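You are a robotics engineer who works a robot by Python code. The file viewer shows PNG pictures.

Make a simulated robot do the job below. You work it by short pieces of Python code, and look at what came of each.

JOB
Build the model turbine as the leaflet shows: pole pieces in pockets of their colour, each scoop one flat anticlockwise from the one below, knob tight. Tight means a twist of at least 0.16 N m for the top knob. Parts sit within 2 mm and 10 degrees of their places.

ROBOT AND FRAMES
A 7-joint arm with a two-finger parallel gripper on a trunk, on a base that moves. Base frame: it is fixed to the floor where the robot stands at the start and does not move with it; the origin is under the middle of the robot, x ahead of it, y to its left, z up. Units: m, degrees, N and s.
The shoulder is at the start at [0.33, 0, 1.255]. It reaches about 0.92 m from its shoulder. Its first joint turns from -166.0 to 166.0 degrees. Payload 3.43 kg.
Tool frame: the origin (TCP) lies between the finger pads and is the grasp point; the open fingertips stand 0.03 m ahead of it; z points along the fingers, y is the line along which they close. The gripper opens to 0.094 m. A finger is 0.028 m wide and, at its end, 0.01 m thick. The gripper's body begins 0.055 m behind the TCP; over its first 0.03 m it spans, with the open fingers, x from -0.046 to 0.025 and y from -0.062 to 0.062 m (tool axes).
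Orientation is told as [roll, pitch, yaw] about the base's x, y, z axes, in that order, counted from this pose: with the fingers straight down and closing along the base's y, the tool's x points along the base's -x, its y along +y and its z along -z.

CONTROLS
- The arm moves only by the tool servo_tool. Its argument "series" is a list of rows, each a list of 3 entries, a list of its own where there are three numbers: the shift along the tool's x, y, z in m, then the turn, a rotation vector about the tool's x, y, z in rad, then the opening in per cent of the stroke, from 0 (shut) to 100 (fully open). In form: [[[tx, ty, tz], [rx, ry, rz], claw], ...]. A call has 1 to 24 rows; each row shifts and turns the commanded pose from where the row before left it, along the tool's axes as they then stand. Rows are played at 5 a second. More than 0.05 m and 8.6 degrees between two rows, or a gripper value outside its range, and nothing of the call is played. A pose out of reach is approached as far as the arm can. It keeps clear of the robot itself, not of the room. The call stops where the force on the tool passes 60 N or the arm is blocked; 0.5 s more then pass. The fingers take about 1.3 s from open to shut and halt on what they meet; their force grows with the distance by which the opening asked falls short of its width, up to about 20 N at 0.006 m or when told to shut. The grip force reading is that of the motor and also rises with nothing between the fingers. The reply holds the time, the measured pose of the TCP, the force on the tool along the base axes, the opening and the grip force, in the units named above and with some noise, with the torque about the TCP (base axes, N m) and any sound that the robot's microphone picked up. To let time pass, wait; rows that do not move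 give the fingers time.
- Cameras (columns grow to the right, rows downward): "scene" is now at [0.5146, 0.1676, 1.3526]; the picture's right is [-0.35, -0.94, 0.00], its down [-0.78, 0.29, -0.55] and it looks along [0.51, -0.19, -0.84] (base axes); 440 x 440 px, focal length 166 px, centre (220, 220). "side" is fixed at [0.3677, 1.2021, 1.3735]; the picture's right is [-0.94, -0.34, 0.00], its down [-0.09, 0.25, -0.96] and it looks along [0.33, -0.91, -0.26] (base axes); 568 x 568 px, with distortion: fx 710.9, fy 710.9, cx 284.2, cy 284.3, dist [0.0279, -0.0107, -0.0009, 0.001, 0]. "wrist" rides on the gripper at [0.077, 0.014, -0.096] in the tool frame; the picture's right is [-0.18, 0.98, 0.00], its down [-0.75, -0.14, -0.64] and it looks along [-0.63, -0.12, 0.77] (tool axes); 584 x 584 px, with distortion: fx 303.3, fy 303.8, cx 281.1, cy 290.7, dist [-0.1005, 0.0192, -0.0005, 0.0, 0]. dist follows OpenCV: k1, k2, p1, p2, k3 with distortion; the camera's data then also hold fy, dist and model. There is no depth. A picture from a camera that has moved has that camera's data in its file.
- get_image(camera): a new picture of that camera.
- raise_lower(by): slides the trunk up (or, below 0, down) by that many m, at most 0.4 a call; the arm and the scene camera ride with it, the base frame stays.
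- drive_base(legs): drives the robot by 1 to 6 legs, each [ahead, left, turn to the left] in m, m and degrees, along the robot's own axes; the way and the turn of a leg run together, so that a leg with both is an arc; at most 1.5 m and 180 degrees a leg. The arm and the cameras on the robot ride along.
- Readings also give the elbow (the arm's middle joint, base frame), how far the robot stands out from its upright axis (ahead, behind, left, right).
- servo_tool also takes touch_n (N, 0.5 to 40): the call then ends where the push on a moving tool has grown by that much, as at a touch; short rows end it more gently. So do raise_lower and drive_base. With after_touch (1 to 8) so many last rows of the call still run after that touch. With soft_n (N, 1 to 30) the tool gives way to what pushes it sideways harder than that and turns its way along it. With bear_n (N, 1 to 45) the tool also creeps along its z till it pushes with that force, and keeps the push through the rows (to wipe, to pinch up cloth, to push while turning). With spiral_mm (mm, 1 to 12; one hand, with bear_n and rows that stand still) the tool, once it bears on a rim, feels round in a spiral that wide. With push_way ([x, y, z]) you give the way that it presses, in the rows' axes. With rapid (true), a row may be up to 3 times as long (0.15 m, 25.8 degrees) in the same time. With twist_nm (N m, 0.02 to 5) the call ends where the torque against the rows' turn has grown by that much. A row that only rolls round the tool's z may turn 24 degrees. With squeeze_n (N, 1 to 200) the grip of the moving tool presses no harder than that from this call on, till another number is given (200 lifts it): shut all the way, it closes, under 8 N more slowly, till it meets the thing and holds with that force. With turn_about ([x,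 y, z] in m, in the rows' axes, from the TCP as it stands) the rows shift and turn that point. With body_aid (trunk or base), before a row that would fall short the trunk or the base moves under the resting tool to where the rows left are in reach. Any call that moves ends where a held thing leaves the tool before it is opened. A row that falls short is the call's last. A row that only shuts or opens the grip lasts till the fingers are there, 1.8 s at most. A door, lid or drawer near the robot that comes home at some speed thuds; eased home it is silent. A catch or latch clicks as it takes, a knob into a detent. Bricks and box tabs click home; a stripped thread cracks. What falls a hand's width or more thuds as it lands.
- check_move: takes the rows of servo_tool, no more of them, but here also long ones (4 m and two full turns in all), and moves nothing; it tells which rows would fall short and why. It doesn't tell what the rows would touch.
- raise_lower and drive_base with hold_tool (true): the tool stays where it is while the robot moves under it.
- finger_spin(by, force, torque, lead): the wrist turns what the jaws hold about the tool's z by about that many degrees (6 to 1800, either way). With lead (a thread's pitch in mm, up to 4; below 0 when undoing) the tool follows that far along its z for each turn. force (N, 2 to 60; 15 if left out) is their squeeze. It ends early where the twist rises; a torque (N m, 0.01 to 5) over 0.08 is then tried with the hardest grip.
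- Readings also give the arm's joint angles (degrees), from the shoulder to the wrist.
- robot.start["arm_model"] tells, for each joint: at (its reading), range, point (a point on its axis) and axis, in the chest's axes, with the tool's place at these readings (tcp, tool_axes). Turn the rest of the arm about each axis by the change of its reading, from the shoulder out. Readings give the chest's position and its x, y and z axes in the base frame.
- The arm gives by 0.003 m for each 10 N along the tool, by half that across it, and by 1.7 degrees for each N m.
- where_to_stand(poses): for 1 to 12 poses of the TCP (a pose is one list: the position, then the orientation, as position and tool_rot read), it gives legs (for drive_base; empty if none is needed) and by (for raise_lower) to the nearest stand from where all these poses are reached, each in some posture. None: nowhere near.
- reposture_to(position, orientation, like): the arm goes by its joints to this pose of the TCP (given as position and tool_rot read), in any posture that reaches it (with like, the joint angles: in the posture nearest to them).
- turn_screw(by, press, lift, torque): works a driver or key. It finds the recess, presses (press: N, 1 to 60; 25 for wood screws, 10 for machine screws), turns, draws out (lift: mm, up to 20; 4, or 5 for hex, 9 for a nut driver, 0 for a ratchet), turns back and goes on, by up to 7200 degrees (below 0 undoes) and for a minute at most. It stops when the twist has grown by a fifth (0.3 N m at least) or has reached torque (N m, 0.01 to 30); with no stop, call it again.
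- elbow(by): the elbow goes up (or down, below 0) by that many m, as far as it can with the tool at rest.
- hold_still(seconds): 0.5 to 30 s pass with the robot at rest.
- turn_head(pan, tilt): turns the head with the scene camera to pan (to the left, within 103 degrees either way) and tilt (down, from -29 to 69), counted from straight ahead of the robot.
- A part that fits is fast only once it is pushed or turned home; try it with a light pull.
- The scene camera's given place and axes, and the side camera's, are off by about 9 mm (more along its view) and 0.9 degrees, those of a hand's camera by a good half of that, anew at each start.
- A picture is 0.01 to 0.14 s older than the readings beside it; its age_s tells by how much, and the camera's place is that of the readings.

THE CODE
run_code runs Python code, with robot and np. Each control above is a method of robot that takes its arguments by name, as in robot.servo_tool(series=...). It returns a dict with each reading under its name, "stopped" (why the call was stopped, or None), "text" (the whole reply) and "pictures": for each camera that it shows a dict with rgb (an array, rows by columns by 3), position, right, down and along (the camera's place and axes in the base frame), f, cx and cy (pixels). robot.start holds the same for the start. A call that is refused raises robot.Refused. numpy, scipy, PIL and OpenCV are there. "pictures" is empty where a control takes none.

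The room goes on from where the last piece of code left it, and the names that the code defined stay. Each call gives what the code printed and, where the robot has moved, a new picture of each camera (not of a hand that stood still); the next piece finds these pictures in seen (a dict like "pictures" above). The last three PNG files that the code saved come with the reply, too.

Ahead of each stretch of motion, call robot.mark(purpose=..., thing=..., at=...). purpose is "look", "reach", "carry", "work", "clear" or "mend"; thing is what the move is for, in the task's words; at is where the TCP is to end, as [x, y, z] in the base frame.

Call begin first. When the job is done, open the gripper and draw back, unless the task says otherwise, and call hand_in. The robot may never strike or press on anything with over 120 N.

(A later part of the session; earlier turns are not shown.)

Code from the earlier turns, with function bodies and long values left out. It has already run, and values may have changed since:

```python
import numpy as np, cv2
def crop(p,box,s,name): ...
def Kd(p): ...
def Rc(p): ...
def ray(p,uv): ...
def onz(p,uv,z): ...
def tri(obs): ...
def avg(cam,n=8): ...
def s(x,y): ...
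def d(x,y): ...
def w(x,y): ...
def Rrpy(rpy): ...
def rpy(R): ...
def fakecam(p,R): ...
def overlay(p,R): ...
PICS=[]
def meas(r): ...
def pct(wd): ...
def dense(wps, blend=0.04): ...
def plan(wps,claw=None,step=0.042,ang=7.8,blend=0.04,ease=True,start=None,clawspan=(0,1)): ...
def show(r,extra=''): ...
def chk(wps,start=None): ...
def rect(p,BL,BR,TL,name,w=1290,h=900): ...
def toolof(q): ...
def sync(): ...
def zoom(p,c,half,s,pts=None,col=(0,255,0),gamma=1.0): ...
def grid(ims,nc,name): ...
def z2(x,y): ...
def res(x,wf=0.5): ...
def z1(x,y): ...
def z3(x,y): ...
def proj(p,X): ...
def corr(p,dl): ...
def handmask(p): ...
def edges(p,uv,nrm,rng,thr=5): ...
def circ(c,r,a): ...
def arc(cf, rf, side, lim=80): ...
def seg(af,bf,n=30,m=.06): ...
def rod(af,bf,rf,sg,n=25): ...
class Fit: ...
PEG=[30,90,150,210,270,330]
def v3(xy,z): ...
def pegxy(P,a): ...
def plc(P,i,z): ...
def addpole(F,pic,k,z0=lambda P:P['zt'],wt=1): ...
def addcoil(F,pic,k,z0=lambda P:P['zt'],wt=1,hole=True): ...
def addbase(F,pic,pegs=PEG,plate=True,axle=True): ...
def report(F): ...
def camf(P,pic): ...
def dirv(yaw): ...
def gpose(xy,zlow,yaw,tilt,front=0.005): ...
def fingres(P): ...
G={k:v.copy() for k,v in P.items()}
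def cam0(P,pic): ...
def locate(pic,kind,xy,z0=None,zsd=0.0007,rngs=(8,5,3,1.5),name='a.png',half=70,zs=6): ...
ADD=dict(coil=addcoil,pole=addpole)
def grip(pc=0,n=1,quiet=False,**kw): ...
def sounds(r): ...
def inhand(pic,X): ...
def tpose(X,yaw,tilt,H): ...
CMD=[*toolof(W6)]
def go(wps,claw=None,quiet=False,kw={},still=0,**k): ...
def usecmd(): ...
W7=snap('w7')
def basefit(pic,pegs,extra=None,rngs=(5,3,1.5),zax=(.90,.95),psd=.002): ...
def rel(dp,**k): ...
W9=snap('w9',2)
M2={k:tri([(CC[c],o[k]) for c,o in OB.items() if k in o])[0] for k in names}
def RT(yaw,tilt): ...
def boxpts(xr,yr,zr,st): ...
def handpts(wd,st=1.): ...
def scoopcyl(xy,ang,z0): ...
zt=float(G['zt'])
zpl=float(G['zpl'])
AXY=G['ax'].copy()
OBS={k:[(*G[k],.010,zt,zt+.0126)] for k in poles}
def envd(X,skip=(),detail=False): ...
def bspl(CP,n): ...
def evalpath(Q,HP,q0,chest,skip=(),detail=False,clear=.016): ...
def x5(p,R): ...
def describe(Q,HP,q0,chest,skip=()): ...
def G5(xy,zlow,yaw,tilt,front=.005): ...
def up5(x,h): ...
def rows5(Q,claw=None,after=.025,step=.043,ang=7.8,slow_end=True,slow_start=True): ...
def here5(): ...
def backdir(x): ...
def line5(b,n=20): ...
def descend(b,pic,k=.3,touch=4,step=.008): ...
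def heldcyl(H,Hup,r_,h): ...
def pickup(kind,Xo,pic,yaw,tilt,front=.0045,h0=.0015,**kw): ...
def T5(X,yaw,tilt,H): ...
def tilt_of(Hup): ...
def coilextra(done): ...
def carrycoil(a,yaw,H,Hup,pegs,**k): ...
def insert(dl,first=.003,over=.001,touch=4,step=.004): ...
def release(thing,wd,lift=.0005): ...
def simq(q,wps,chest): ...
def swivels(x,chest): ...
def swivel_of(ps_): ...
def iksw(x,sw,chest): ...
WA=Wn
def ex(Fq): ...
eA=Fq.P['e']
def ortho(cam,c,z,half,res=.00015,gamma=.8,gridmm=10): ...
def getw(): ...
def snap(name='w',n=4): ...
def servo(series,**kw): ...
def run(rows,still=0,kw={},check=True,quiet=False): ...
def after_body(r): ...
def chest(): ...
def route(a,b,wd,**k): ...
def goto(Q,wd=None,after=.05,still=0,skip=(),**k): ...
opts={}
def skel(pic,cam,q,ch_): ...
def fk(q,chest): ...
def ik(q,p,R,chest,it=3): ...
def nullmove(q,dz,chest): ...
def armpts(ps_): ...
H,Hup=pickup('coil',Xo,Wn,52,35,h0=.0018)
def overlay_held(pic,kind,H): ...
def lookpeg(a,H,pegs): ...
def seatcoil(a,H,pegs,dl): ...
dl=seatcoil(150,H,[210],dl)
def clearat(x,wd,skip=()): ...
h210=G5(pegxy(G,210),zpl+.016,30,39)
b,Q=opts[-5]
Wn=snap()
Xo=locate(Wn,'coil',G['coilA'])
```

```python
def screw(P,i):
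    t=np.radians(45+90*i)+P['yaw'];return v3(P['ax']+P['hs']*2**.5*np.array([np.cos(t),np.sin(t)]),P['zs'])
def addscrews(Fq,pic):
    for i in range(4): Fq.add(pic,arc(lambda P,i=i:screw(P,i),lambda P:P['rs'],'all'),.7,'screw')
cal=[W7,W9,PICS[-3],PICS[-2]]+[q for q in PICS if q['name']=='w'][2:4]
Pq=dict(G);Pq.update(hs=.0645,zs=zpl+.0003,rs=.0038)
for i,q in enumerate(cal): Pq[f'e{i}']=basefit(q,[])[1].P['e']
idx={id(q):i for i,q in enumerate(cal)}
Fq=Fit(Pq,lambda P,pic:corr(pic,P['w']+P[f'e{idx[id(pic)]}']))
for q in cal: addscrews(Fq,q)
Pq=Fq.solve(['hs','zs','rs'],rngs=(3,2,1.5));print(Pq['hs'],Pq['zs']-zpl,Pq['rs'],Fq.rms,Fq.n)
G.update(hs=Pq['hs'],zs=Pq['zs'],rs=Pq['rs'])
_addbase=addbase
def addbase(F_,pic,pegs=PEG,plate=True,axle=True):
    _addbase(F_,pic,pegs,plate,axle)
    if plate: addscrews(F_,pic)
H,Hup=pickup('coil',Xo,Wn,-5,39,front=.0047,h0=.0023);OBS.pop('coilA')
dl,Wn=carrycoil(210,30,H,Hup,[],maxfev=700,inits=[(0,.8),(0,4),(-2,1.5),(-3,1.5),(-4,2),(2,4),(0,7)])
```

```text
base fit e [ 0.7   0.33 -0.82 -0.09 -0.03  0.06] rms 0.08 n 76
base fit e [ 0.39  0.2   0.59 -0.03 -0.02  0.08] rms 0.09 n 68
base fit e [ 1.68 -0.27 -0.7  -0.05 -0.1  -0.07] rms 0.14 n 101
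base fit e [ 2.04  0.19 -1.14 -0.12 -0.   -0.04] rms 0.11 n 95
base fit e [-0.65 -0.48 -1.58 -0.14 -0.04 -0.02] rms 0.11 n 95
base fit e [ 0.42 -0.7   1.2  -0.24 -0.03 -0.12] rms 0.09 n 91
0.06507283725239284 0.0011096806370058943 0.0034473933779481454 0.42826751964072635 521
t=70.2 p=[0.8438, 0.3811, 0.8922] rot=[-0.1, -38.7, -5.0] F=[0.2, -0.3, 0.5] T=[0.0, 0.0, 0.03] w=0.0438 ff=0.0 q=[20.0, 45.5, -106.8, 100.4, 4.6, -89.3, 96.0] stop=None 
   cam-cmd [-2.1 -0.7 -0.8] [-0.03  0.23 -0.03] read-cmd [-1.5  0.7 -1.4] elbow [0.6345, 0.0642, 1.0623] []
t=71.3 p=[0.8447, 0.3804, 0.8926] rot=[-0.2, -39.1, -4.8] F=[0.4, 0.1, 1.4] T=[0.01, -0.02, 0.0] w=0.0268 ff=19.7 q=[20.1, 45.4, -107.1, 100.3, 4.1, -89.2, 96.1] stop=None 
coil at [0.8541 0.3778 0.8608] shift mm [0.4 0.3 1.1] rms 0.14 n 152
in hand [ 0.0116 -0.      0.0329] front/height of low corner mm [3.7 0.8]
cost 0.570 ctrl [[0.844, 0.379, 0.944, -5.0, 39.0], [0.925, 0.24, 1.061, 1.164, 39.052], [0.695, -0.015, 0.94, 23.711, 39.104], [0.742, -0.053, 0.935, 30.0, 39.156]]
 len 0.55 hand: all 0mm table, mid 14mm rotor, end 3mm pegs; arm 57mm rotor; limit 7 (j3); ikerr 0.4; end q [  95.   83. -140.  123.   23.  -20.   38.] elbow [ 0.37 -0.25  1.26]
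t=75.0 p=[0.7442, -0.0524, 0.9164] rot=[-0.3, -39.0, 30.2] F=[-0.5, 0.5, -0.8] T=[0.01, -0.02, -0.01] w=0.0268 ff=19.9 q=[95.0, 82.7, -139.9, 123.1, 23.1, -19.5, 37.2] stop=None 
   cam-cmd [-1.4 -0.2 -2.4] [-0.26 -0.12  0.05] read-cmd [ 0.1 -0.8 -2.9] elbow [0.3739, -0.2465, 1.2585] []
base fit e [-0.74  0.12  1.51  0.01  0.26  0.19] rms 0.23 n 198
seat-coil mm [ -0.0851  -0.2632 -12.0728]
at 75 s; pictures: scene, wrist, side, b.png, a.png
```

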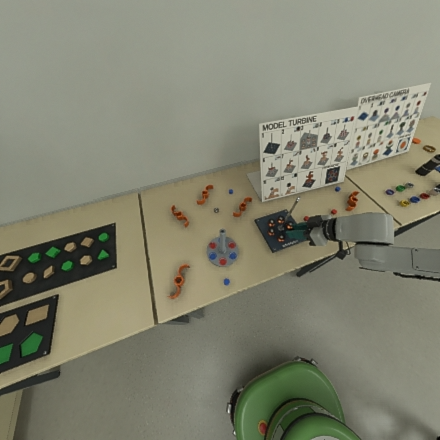

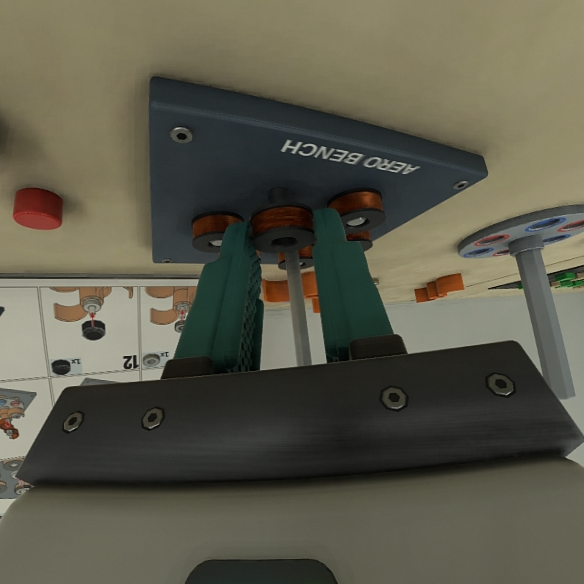

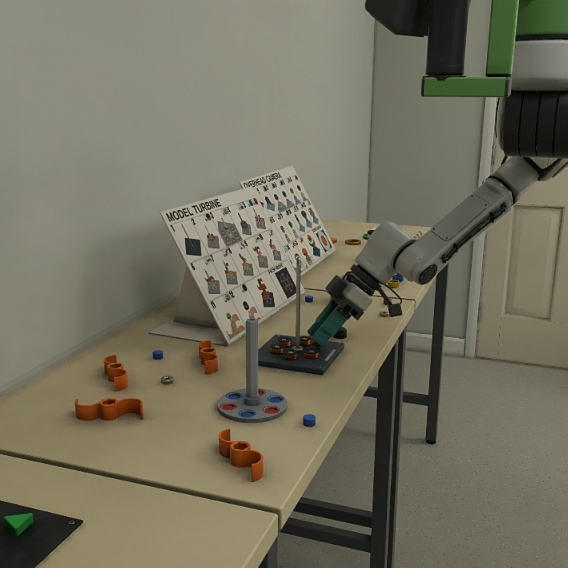

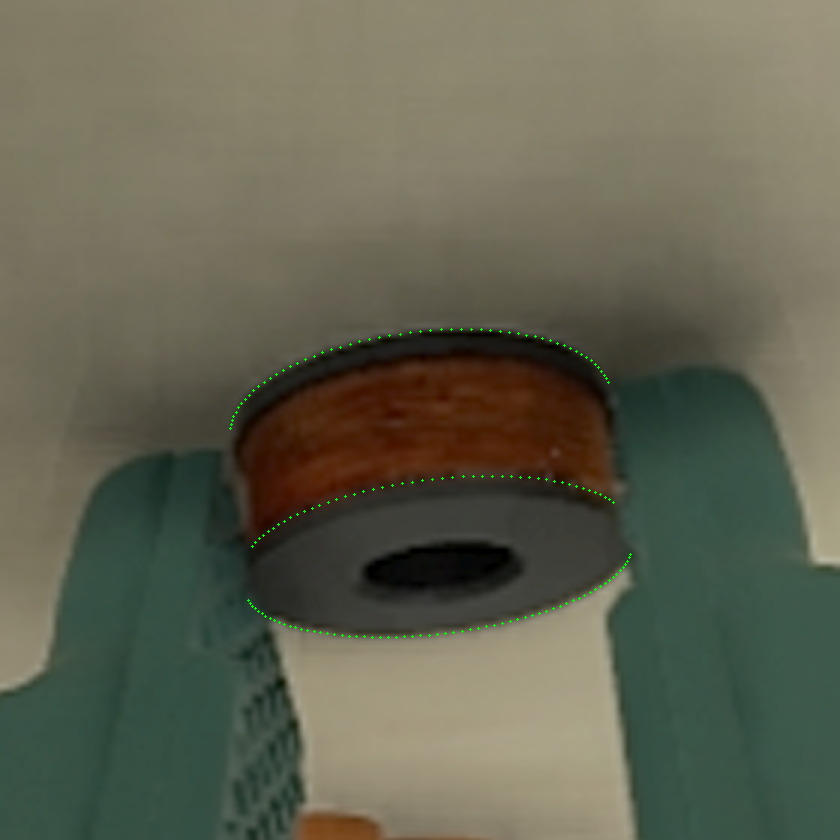

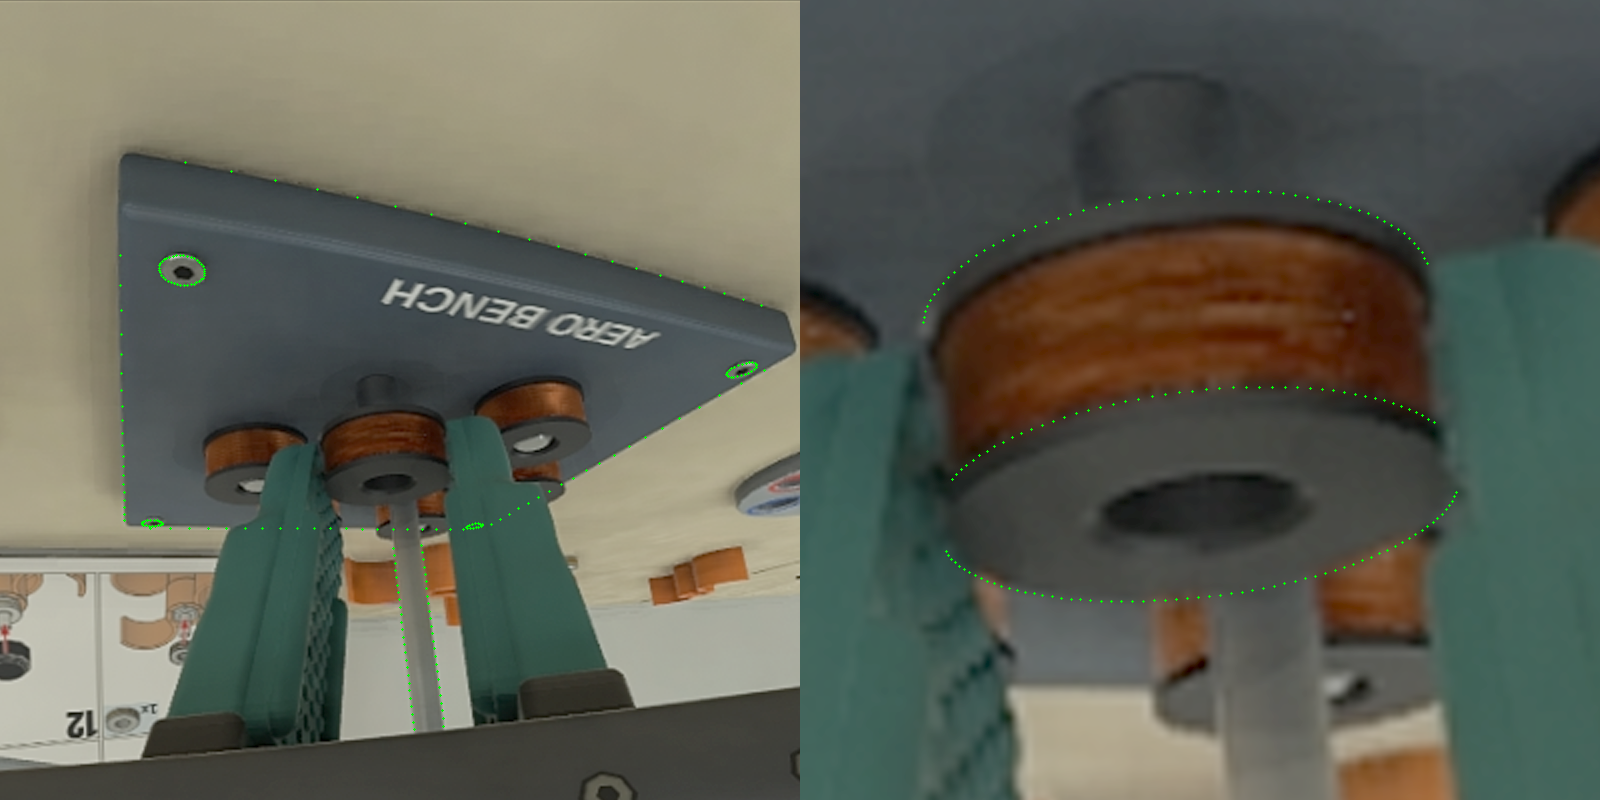

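```python
def addscrews(Fq,pic):
    for i in range(4): Fq.add(pic,arc(lambda P,i=i:screw(P,i),lambda P:P['rs'],'all'),.15,'screw')
fm,Fq=basefit(Wn,[]);pp,X=overlay_held(Wn,'coil',H);dl=fm(v3(pegxy(G,210),G['zpl']))-X;print(dl*1e3)
r=insert(dl*[.8,.8,1],first=.0005,over=-.0008,touch=8)
dl,Wn=lookpeg(210,H,[])
```

```text
base fit e [-0.4   0.    1.51 -0.05  0.15  0.14] rms 0.13 n 200
[ -0.1085  -0.3257 -12.0839]
t=76.1 p=[0.7435, -0.0524, 0.9075] rot=[-0.1, -39.1, 30.1] F=[-0.1, -0.3, 0.2] T=[-0.04, 0.01, -0.02] w=0.0268 ff=19.9 q=[95.0, 81.3, -140.2, 121.9, 22.6, -19.4, 36.8] stop=None 
   cam-cmd [-1.2  0.4  0.4] [-0.12 -0.07  0.06] read-cmd [-0.5 -0.5 -0.6] elbow [0.3736, -0.2459, 1.2451] []
base fit e [ 0.07 -0.99  2.27 -0.11  0.02  0.13] rms 0.14 n 190
seat-coil mm [-0.6165 -1.1389 -2.65  ]
at 76 s; pictures: scene, wrist, side, a.png
```

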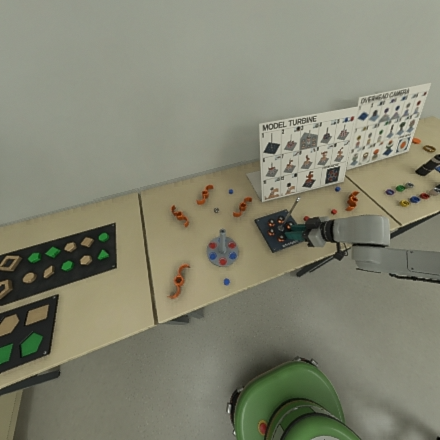

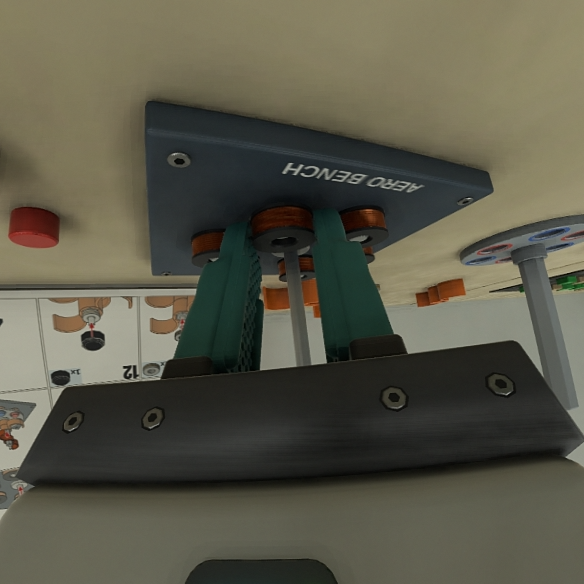

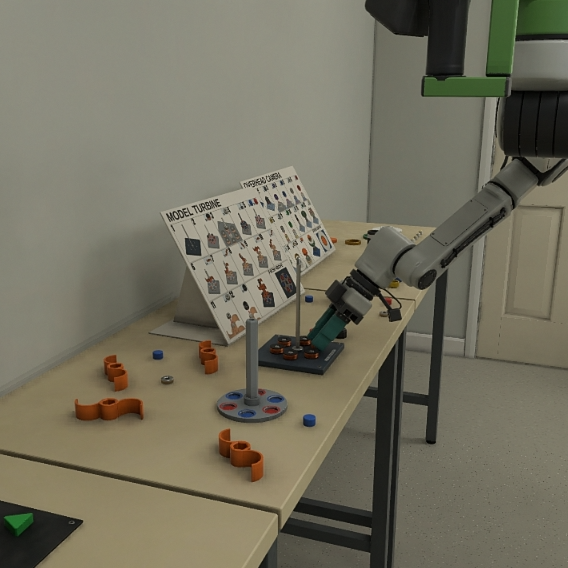

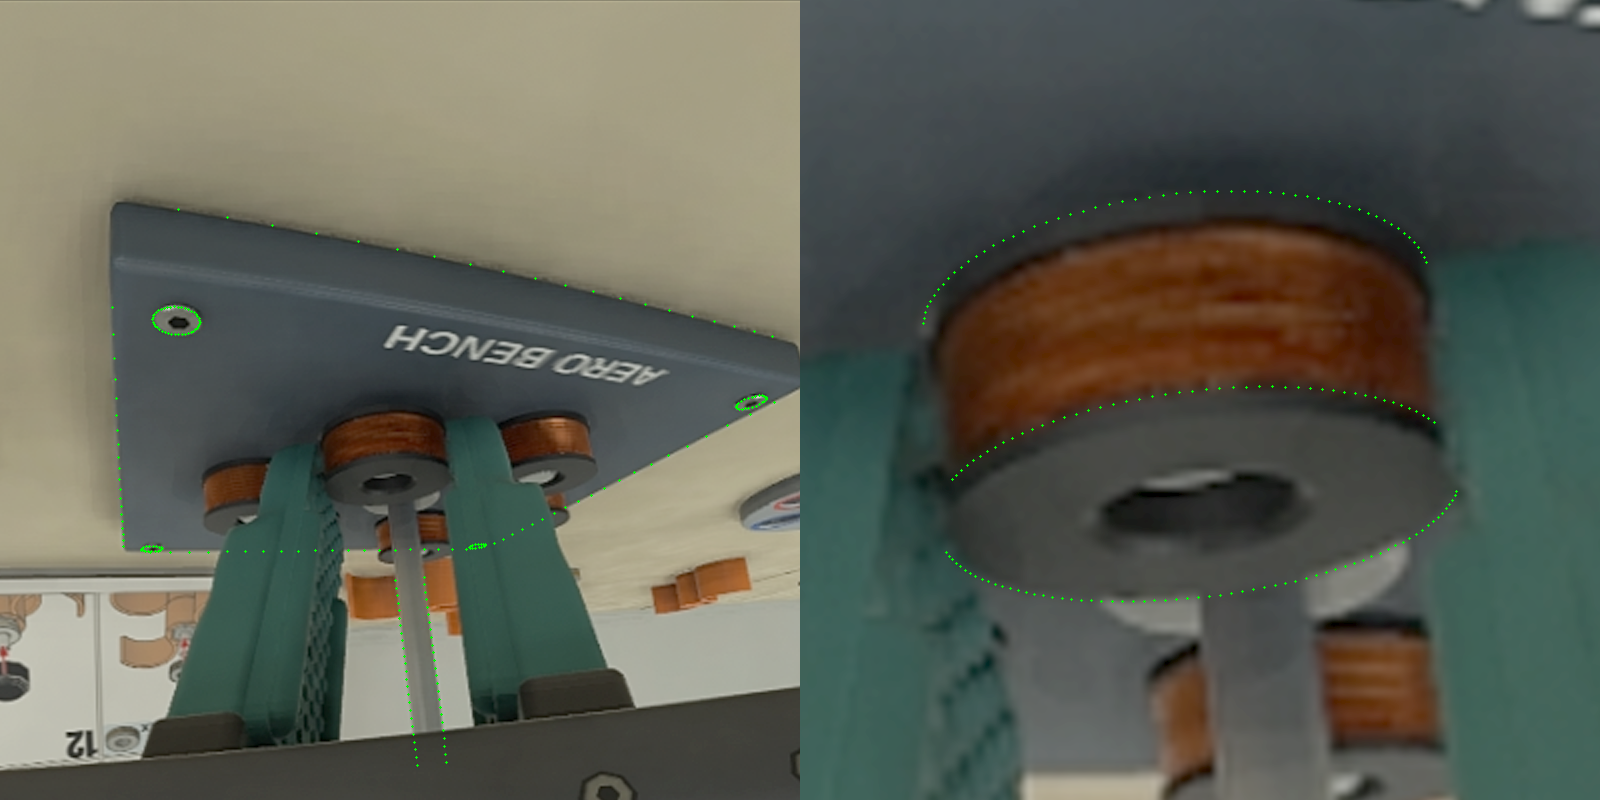

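```python
robot.mark(purpose='clear',thing='coil',at=(CMD[0]+backdir(here5())*.02).tolist())
r=run([[(CMD[1].T@np.array([-.0004,-.0006,-.0013])).tolist(),[0,0,0],0.],[[0,0,0],[0,0,0],pct(.0318)]],check=False)
OBS['c210']=[(*pegxy(G,210),.014,zpl,zpl+.012)]
Wn=snap()
def sees(X,maxd=.25):
    L=[]
    for q in PICS:
        c=corr(q,G['w']);Y=(X-c['position'])@c['_R']
        if Y[2]>.03 and np.linalg.norm(Y)<maxd:
            u=proj(c,X)
            if u.min()>20 and u.max()<564 and u[1]<330 and not handmask(q)[int(u[1]),int(u[0])]: L.append((np.linalg.norm(Y),q,u))
    return sorted(L,key=lambda a:a[0])
LA=sees(M2['washA']);LBb=sees(M2['washB']);print([round(a[0],3) for a in LA],[round(a[0],3) for a in LBb])
grid([zoom(Wn,(284,228),50,6,gamma=.6),zoom(LA[0][1],LA[0][2],50,6),zoom(LBb[0][1],LBb[0][2],50,6)],3,'a.png')
```

```text
t=77.0 p=[0.7439, -0.0537, 0.9062] rot=[-0.1, -39.1, 30.1] F=[0.2, 0.2, -0.5] T=[0.02, -0.02, 0.03] w=0.032 ff=0.1 q=[95.0, 81.2, -140.3, 121.6, 22.7, -19.2, 36.6] stop=None 
   cam-cmd [-1.2 -0.5 -0.1] [-0.15 -0.03 -0.08] read-cmd [ 0.3 -1.2 -0.6] elbow [0.3734, -0.2434, 1.248] []
[np.float64(0.131), np.float64(0.148)] [np.float64(0.086), np.float64(0.103)]
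at 77 s; pictures: scene, wrist, side, a.png
```

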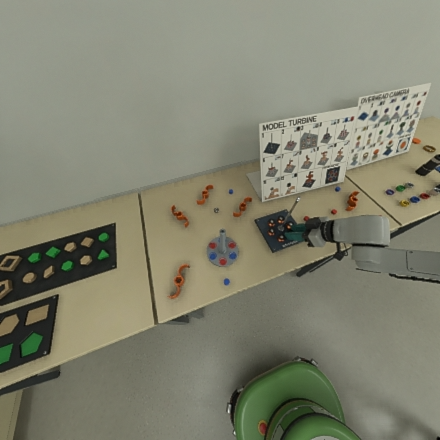

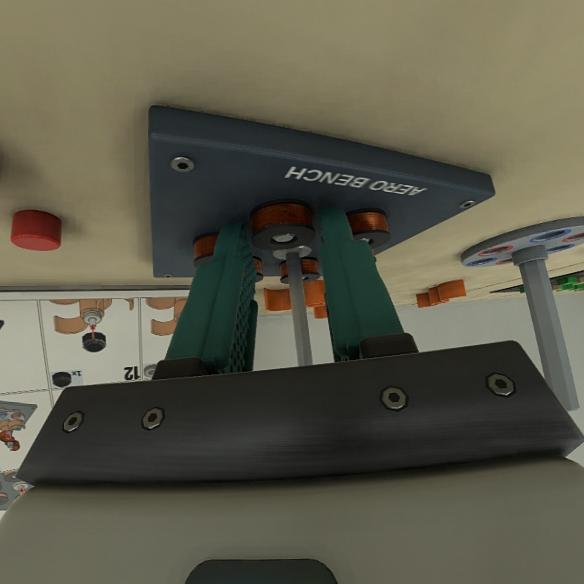

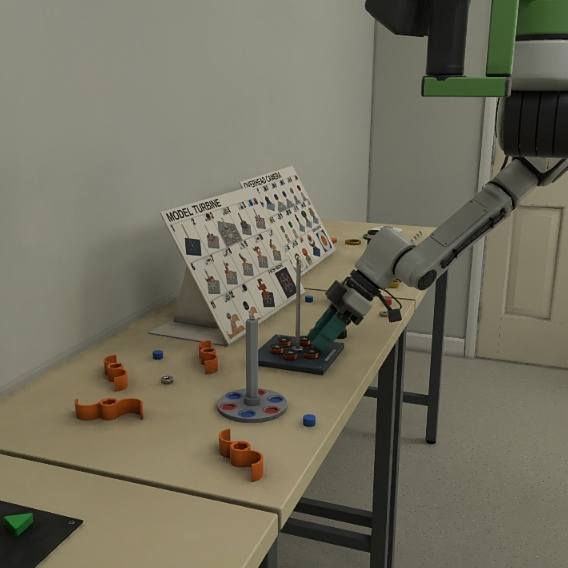

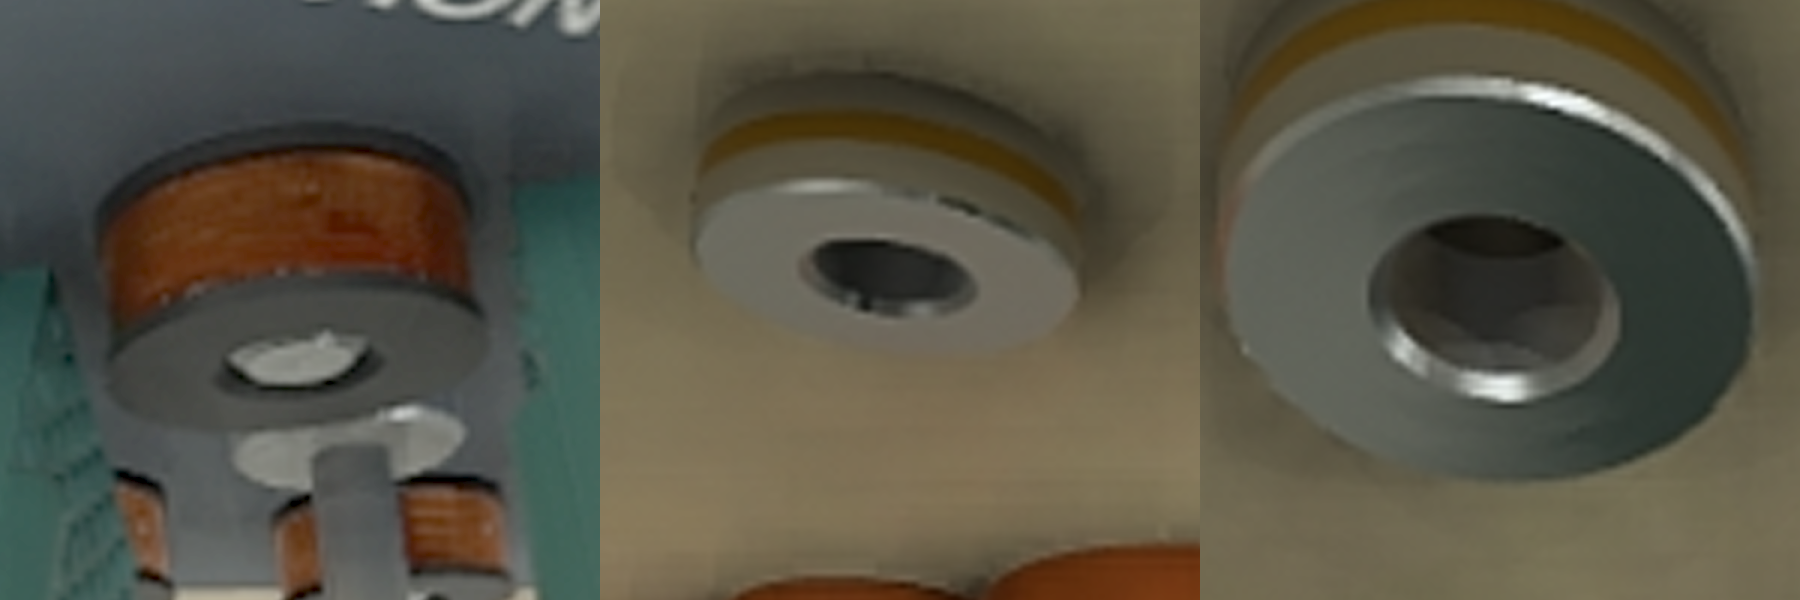

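```python
def addring(F_,pic,k,z0=lambda P:P['zt'],wt=1):
    F_.add(pic,arc(lambda P:v3(P[k],z0(P)+P['hr']-.0004),lambda P:P['rr'],'far',85),wt*.7,k)
    F_.add(pic,arc(lambda P:v3(P[k],z0(P)+P['y1']),lambda P:P['rr'],'near',72),wt,k)
    F_.add(pic,arc(lambda P:v3(P[k],z0(P)+P['y2']),lambda P:P['rr'],'near',72),wt,k)
    F_.add(pic,arc(lambda P:v3(P[k],z0(P)+P['hr']),lambda P:P['rho'],'near',80),wt*.5,k)
ADD['ring']=addring
G.update(rr=np.array(.011),hr=np.array(.008),y1=np.array(.003),y2=np.array(.005),rho=np.array(.0052))
ims=[]
for nm,L,ck in(('washA',LA,'coilB'),('washB',LBb,'coilF')):
    for _,q,u in L:
        Xc=locate(q,'coil',G[ck],name=None)
        Pq=dict(G);Pq['o']=M2[nm][:2]+Xc[:2]-G[ck];Pq['oz']=np.array(Xc[2]);Fq=Fit(Pq,cam0);addring(Fq,q,'o',z0=lambda P:P['oz'])
        Fq.extra=lambda P:np.r_[(P['y1']+P['y2']-P['hr'])/.0001]
        Fq.solve(['o'],rngs=(6,3),thr=3);Pq=Fq.solve(['o','rr','hr','y1','y2','rho'],rngs=(3,2,1.5),thr=3)
        print(nm,Pq['o'],[round(float(Pq[k])*1e3,2) for k in('rr','hr','y1','y2','rho')],Fq.rms);ims.append(zoom(q,u,55,5,Fq.pts(q)))
grid(ims,2,'a.png')
# axle tip and collar
Pq=dict(G);Pq.update(e=eA,ztop=1.058,rtop=.0033);WA2=dict(WA);Fq=Fit(Pq,cam0);Fq.add(WA,arc(lambda P:v3(P['ax'],P['ztop']),lambda P:P['rtop'],'far',80))
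Pq=Fq.solve(['ztop','rtop'],rngs=(3,1.5));print('axle top',Pq['ztop'],Pq['rtop'])
i1=zoom(WA,(287,70),30,10,Fq.pts(WA))
Pq=dict(G);Pq.update(e=basefit(W7,[270,210,150])[1].P['e'],zc=zpl+.005,rcol=.011);Fq=Fit(Pq,cam0);Fq.add(W7,arc(lambda P:v3(P['ax'],P['zc']),lambda P:P['rcol'],'near',80));Fq.add(W7,arc(lambda P:v3(P['ax'],P['zpl']),lambda P:P['rcol'],'near',70))
Pq=Fq.solve(['zc','rcol'],rngs=(3,1.5));print('collar',Pq['zc']-zpl,Pq['rcol'])
grid([i1,zoom(W7,(352,205),30,10,Fq.pts(W7))],2,'b.png')
```

```text
coil at [0.9325 0.24   0.8599] shift mm [ 0.4 -1.7 -0.7] rms 0.13 n 149
washA [0.9703 0.1755] [11.66, 3.8, 0.46, 3.34, 5.34] 0.09420032626232062
coil at [0.9314 0.2409 0.8599] shift mm [-0.8 -0.9 -0.7] rms 0.09 n 157
washA [0.9698 0.1748] [11.51, 3.96, 0.58, 3.38, 5.34] 0.11881260236749312
coil at [ 0.6879 -0.2754  0.8596] shift mm [ 2.  -0.4 -1. ] rms 0.13 n 149
washB [ 0.6873 -0.3354] [11.93, 3.41, 0.23, 3.18, 5.32] 0.1351313013561405
coil at [ 0.6861 -0.2749  0.8592] shift mm [ 0.2  0.1 -1.4] rms 0.10 n 157
washB [ 0.6858 -0.3368] [11.55, 4.17, 0.87, 3.77, 5.06] 0.14220938351090295
axle top 1.0581064183141016 0.0034541683969952397
base fit e [ 0.91  0.46 -0.87 -0.05 -0.06  0.01] rms 0.14 n 278
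collar 0.005174875207818119 0.010569303661681758
at 77 s; pictures: a.png, b.png
```

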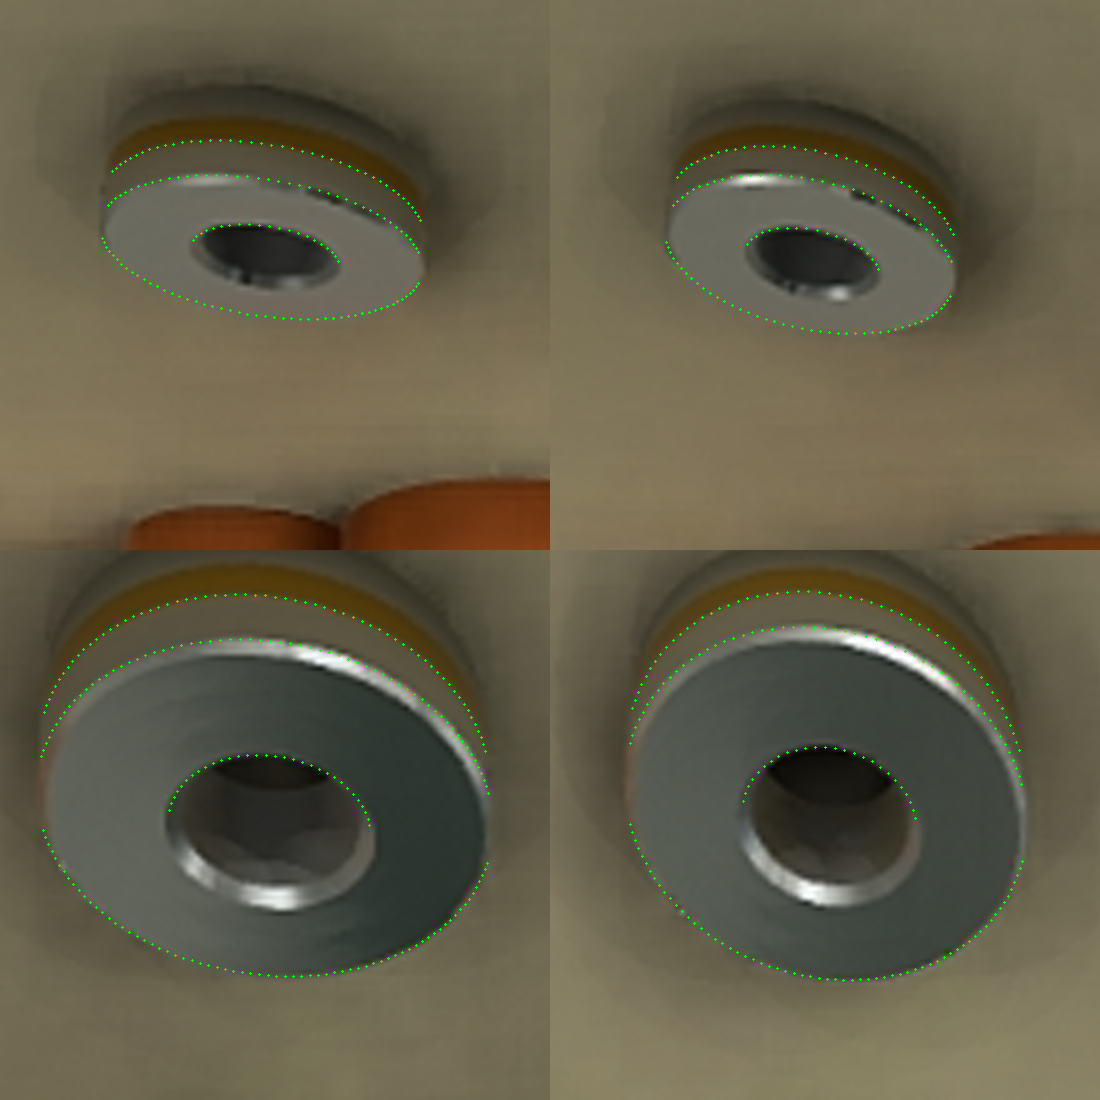

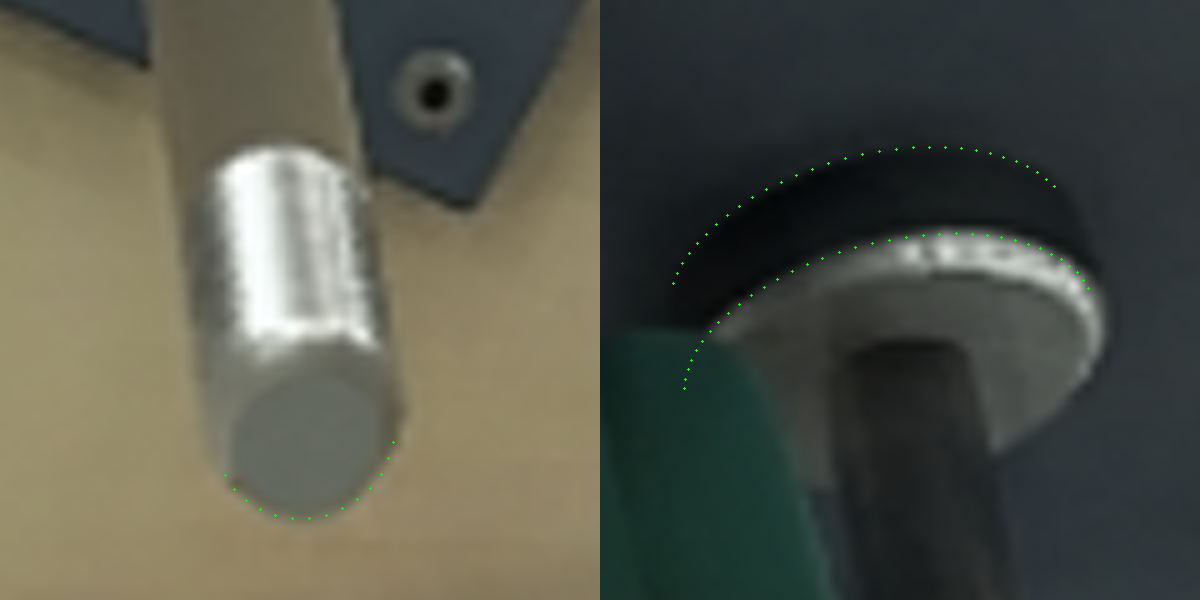

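```python
def addring(F_,pic,k,z0=lambda P:P['zt'],wt=1):
    F_.add(pic,arc(lambda P:v3(P[k],z0(P)+P['hr']-.0003),lambda P:P['rr']-.0001,'far',85),wt,k)
    F_.add(pic,arc(lambda P:v3(P[k],z0(P)+P['hr']-.00055),lambda P:P['rr'],'near',72),wt*.5,k)
    F_.add(pic,arc(lambda P:v3(P[k],z0(P)+P['y1']),lambda P:P['rr'],'near',72),wt,k)
    F_.add(pic,arc(lambda P:v3(P[k],z0(P)+P['y2']),lambda P:P['rr'],'near',72),wt,k)
    F_.add(pic,arc(lambda P:v3(P[k],z0(P)+P['hr']),lambda P:P['rho'],'near',80),wt*.5,k)
ADD['ring']=addring
ini=[([.9703,.1755],3.8),([.9698,.1748],3.96),([.6873,-.3354],3.41),([.6858,-.3368],4.17)];ims=[];i=0;RG=[]
for nm,L,ck in(('washA',LA,'coilB'),('washB',LBb,'coilF')):
    for _,q,u in L:
        Xc=locate(q,'coil',G[ck],name=None);c=corr(q,G['w'])
        X=onz(c,proj(c,v3(ini[i][0],Xc[2]+ini[i][1]*1e-3)),Xc[2]+.008);i+=1
        Pq=dict(G);Pq['o']=X[:2];Pq['oz']=np.array(Xc[2]);Fq=Fit(Pq,cam0);addring(Fq,q,'o',z0=lambda P:P['oz'])
        Fq.extra=lambda P:np.r_[(P['y1']+P['y2']-P['hr'])/.0001]
        Pq=Fq.solve(['o','rr','hr','y1','y2','rho'],rngs=(2,1.5,1.5),thr=3);RG.append([float(Pq[k]) for k in('rr','hr','y1','y2','rho')])
        print(nm,Pq['o'],np.round(np.array(RG[-1])*1e3,2),Fq.rms);ims.append(zoom(q,u,55,5,Fq.pts(q)));G[nm]=Pq['o']
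grid(ims,2,'a.png')
for k,v in zip(('rr','hr','y1','y2','rho'),np.mean(RG,0)): G[k]=np.array(v)
ZTOP=1.058;ZCOL=zpl+.006
for tl,fr in[(42,.002),(45,.002),(45,.003)]:
    print(tl,fr,'seat',clearat(G5(AXY,ZCOL+.001,30,tl,fr),.026),'half',clearat(G5(AXY,.93,30,tl,fr),.022),'pick',clearat(G5(G['washB'],zt+.001,30,tl,fr),.04))
```

```text
coil at [0.9325 0.24   0.8599] shift mm [ 0.4 -1.7 -0.7] rms 0.13 n 149
washA [0.9618 0.1738] [10.82  8.32  3.2   5.12  5.07] 0.08054312744882373
coil at [0.9314 0.2409 0.8599] shift mm [-0.8 -0.9 -0.7] rms 0.09 n 157
washA [0.963  0.1739] [10.91  8.39  3.22  5.17  5.09] 0.0974520122271447
coil at [ 0.6879 -0.2754  0.8596] shift mm [ 2.  -0.4 -1. ] rms 0.13 n 149
washB [ 0.6843 -0.3395] [10.92  8.43  3.25  5.18  5.06] 0.10699083912076408
coil at [ 0.6861 -0.2749  0.8592] shift mm [ 0.2  0.1 -1.4] rms 0.10 n 157
washB [ 0.6838 -0.3395] [10.94  8.49  3.28  5.21  4.86] 0.12789063367311826
42 0.002 seat {'axle': np.float64(2.4), 'pegs': np.float64(9.9), 'c330': np.float64(5.1), 'c270': np.float64(3.8), 'c30': np.float64(18.0), 'c90': np.float64(5.1), 'c150': np.float64(3.7), 'c210': np.float64(17.6), 'low': np.float64(50.5)} half {'axle': np.float64(7.0), 'low': np.float64(101.7)} pick {'washB': np.float64(8.9), 'low': np.float64(33.3)}
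45 0.002 seat {'axle': np.float64(2.4), 'pegs': np.float64(9.1), 'c330': np.float64(5.6), 'c270': np.float64(3.3), 'c30': np.float64(19.2), 'c90': np.float64(5.7), 'c150': np.float64(3.3), 'c210': np.float64(16.6), 'low': np.float64(42.9)} half {'axle': np.float64(7.0), 'low': np.float64(94.1)} pick {'washB': np.float64(8.9), 'low': np.float64(25.7)}
45 0.003 seat {'axle': np.float64(2.5), 'pegs': np.float64(9.0), 'c330': np.float64(6.2), 'c270': np.float64(2.8), 'c30': np.float64(19.9), 'c90': np.float64(6.3), 'c150': np.float64(2.8), 'c210': np.float64(15.9), 'low': np.float64(42.9)} half {'axle': np.float64(7.0), 'low': np.float64(94.1)} pick {'washB': np.float64(8.9), 'low': np.float64(25.7)}
at 77 s; pictures: a.png
```

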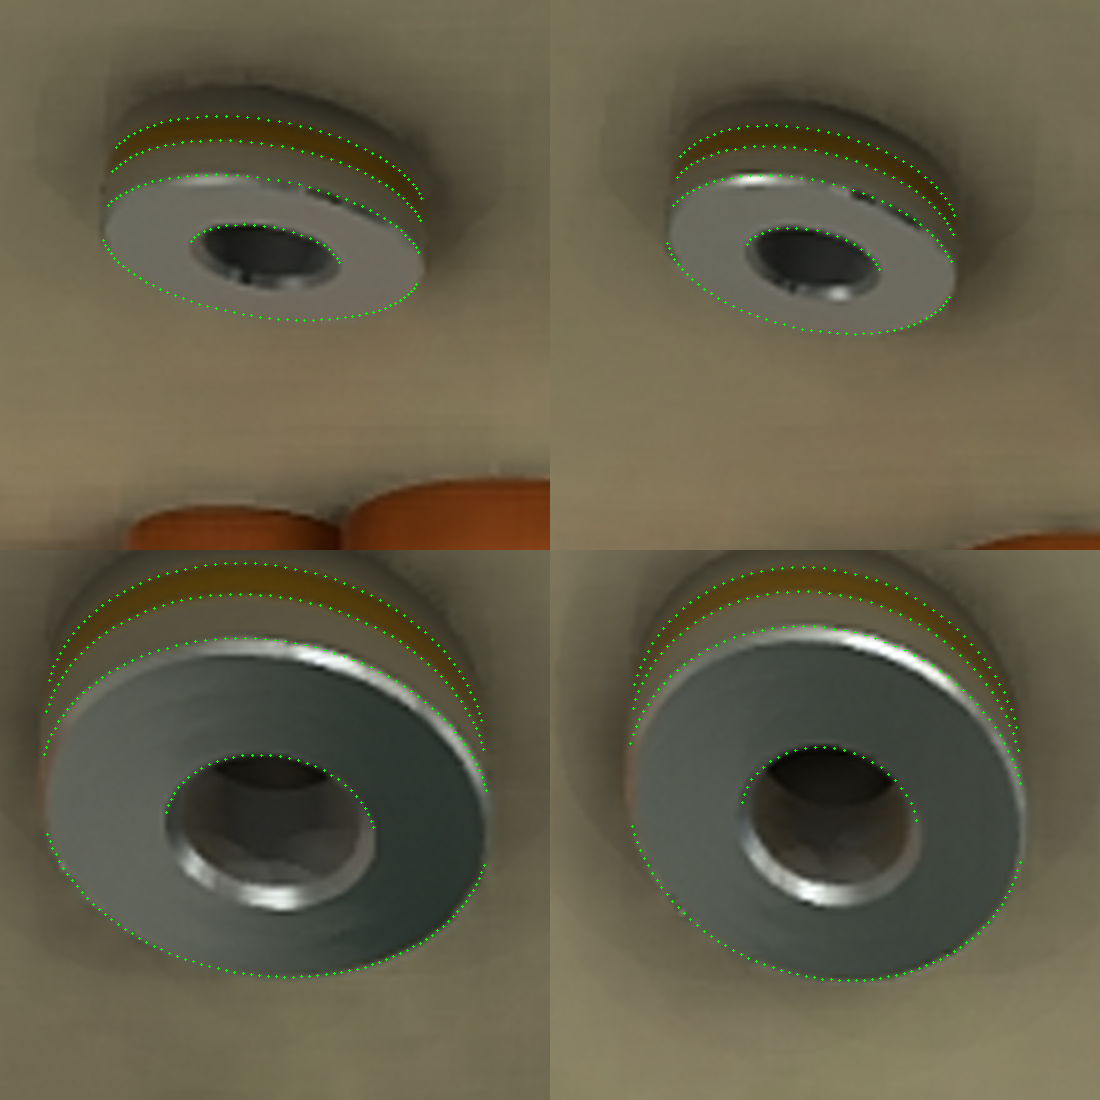

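```python
sc_=.011/float(G['rr'])
for k in('rr','hr','y1','y2','rho'): G[k]=G[k]*sc_
for k in('washA','washB'): OBS[k]=[(*G[k],.011,zt,zt+.0085)]
G.update(ztop=np.array(1.0581),rtop=np.array(.00345))
b=G5(G['washB'],zt+.001,38,39,.0015)
Q,qe=route(here5(),up5(b,.02),.036,da=backdir(here5()),maxfev=400)
hax=G5(AXY,ZTOP+.009,38,39,.0015)
Q2,q2=route(b,hax,.022,q0=qe,skip=('washB',),fixtilt=True,maxfev=200)
describe(np.linspace(hax,G5(AXY,ZCOL+.001,38,39,.0015),20),handpts(.022),q2,chest())
print(clearat(G5(AXY,ZCOL+.001,38,39,.0015),.027),clearat(G5(AXY,ZCOL+.001,30,39,.0015),.027))
robot.mark(purpose='reach',thing='bearing ring',at=b[:3].tolist())
r=goto(Q,.038)
Wn=snap();Xo=locate(Wn,'ring',G['washB'],rngs=(4,2,1.5))
```

```text
cost 0.502 ctrl [[0.726, -0.063, 0.93, 30.0, 39.156], [0.758, -0.133, 0.96, -6.31, 9.751], [0.705, -0.139, 0.909, -40.052, 86.693], [0.676, -0.345, 0.931, 38.0, 39.0]]
 len 0.32 hand: all 1mm c270, mid 16mm knob, end 14mm washB; arm 64mm table; limit 7 (j3); ikerr 0.3; end q [  96.   84. -140.   63.  -13.   49.   63.] elbow [ 0.36 -0.25  1.27]
cost 0.403 ctrl [[0.676, -0.345, 0.914, 38.0, 39.0], [0.713, -0.24, 0.968, 36.826, 39.0], [0.745, -0.135, 1.034, 38.557, 39.0], [0.781, -0.033, 1.114, 38.0, 39.0]]
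 len 0.40 hand: all 1mm table, mid 15mm axle, end 11mm axle; arm 115mm table; limit 6 (j3); ikerr 0.1; end q [  84.  116. -134.  124.  -15.    5.   99.] elbow [ 0.44 -0.22  1.47]
 len 0.19 hand: all 1mm axle, mid 7mm axle, end 1mm axle; arm 128mm table; limit 2 (j3); ikerr 0.1; end q [  79.   89. -145.  107.  -22.   -1.   90.] elbow [ 0.47 -0.24  1.3 ]
{'axle': np.float64(2.8), 'pegs': np.float64(10.4), 'c330': np.float64(2.9), 'c270': np.float64(5.9), 'c30': np.float64(14.6), 'c90': np.float64(5.4), 'c150': np.float64(2.9), 'c210': np.float64(17.2), 'low': np.float64(57.9)} {'axle': np.float64(2.8), 'pegs': np.float64(10.7), 'c330': np.float64(4.0), 'c270': np.float64(4.1), 'c30': np.float64(16.5), 'c90': np.float64(4.0), 'c150': np.float64(4.1), 'c210': np.float64(19.2), 'low': np.float64(57.9)}
 opened clearance 15 mm washB
t=81.4 p=[0.6778, -0.343, 0.9132] rot=[0.4, -39.1, 37.8] F=[-0.2, -0.7, 0.0] T=[-0.01, -0.04, -0.02] w=0.0381 ff=0.0 q=[98.1, 80.7, -133.5, 60.2, -23.1, 52.3, 67.4] stop=None 
   cam-cmd [ 0.7 -1.  -0.4] [0.5  0.02 0.03] read-cmd [-0.2  0.7 -0.5] elbow [0.3603, -0.2416, 1.2472] []
ring at [ 0.6948 -0.334   0.8523] shift mm [11.   5.4 -8.3] rms 0.42 n 134
at 81 s; pictures: scene, wrist, side, a.png
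```

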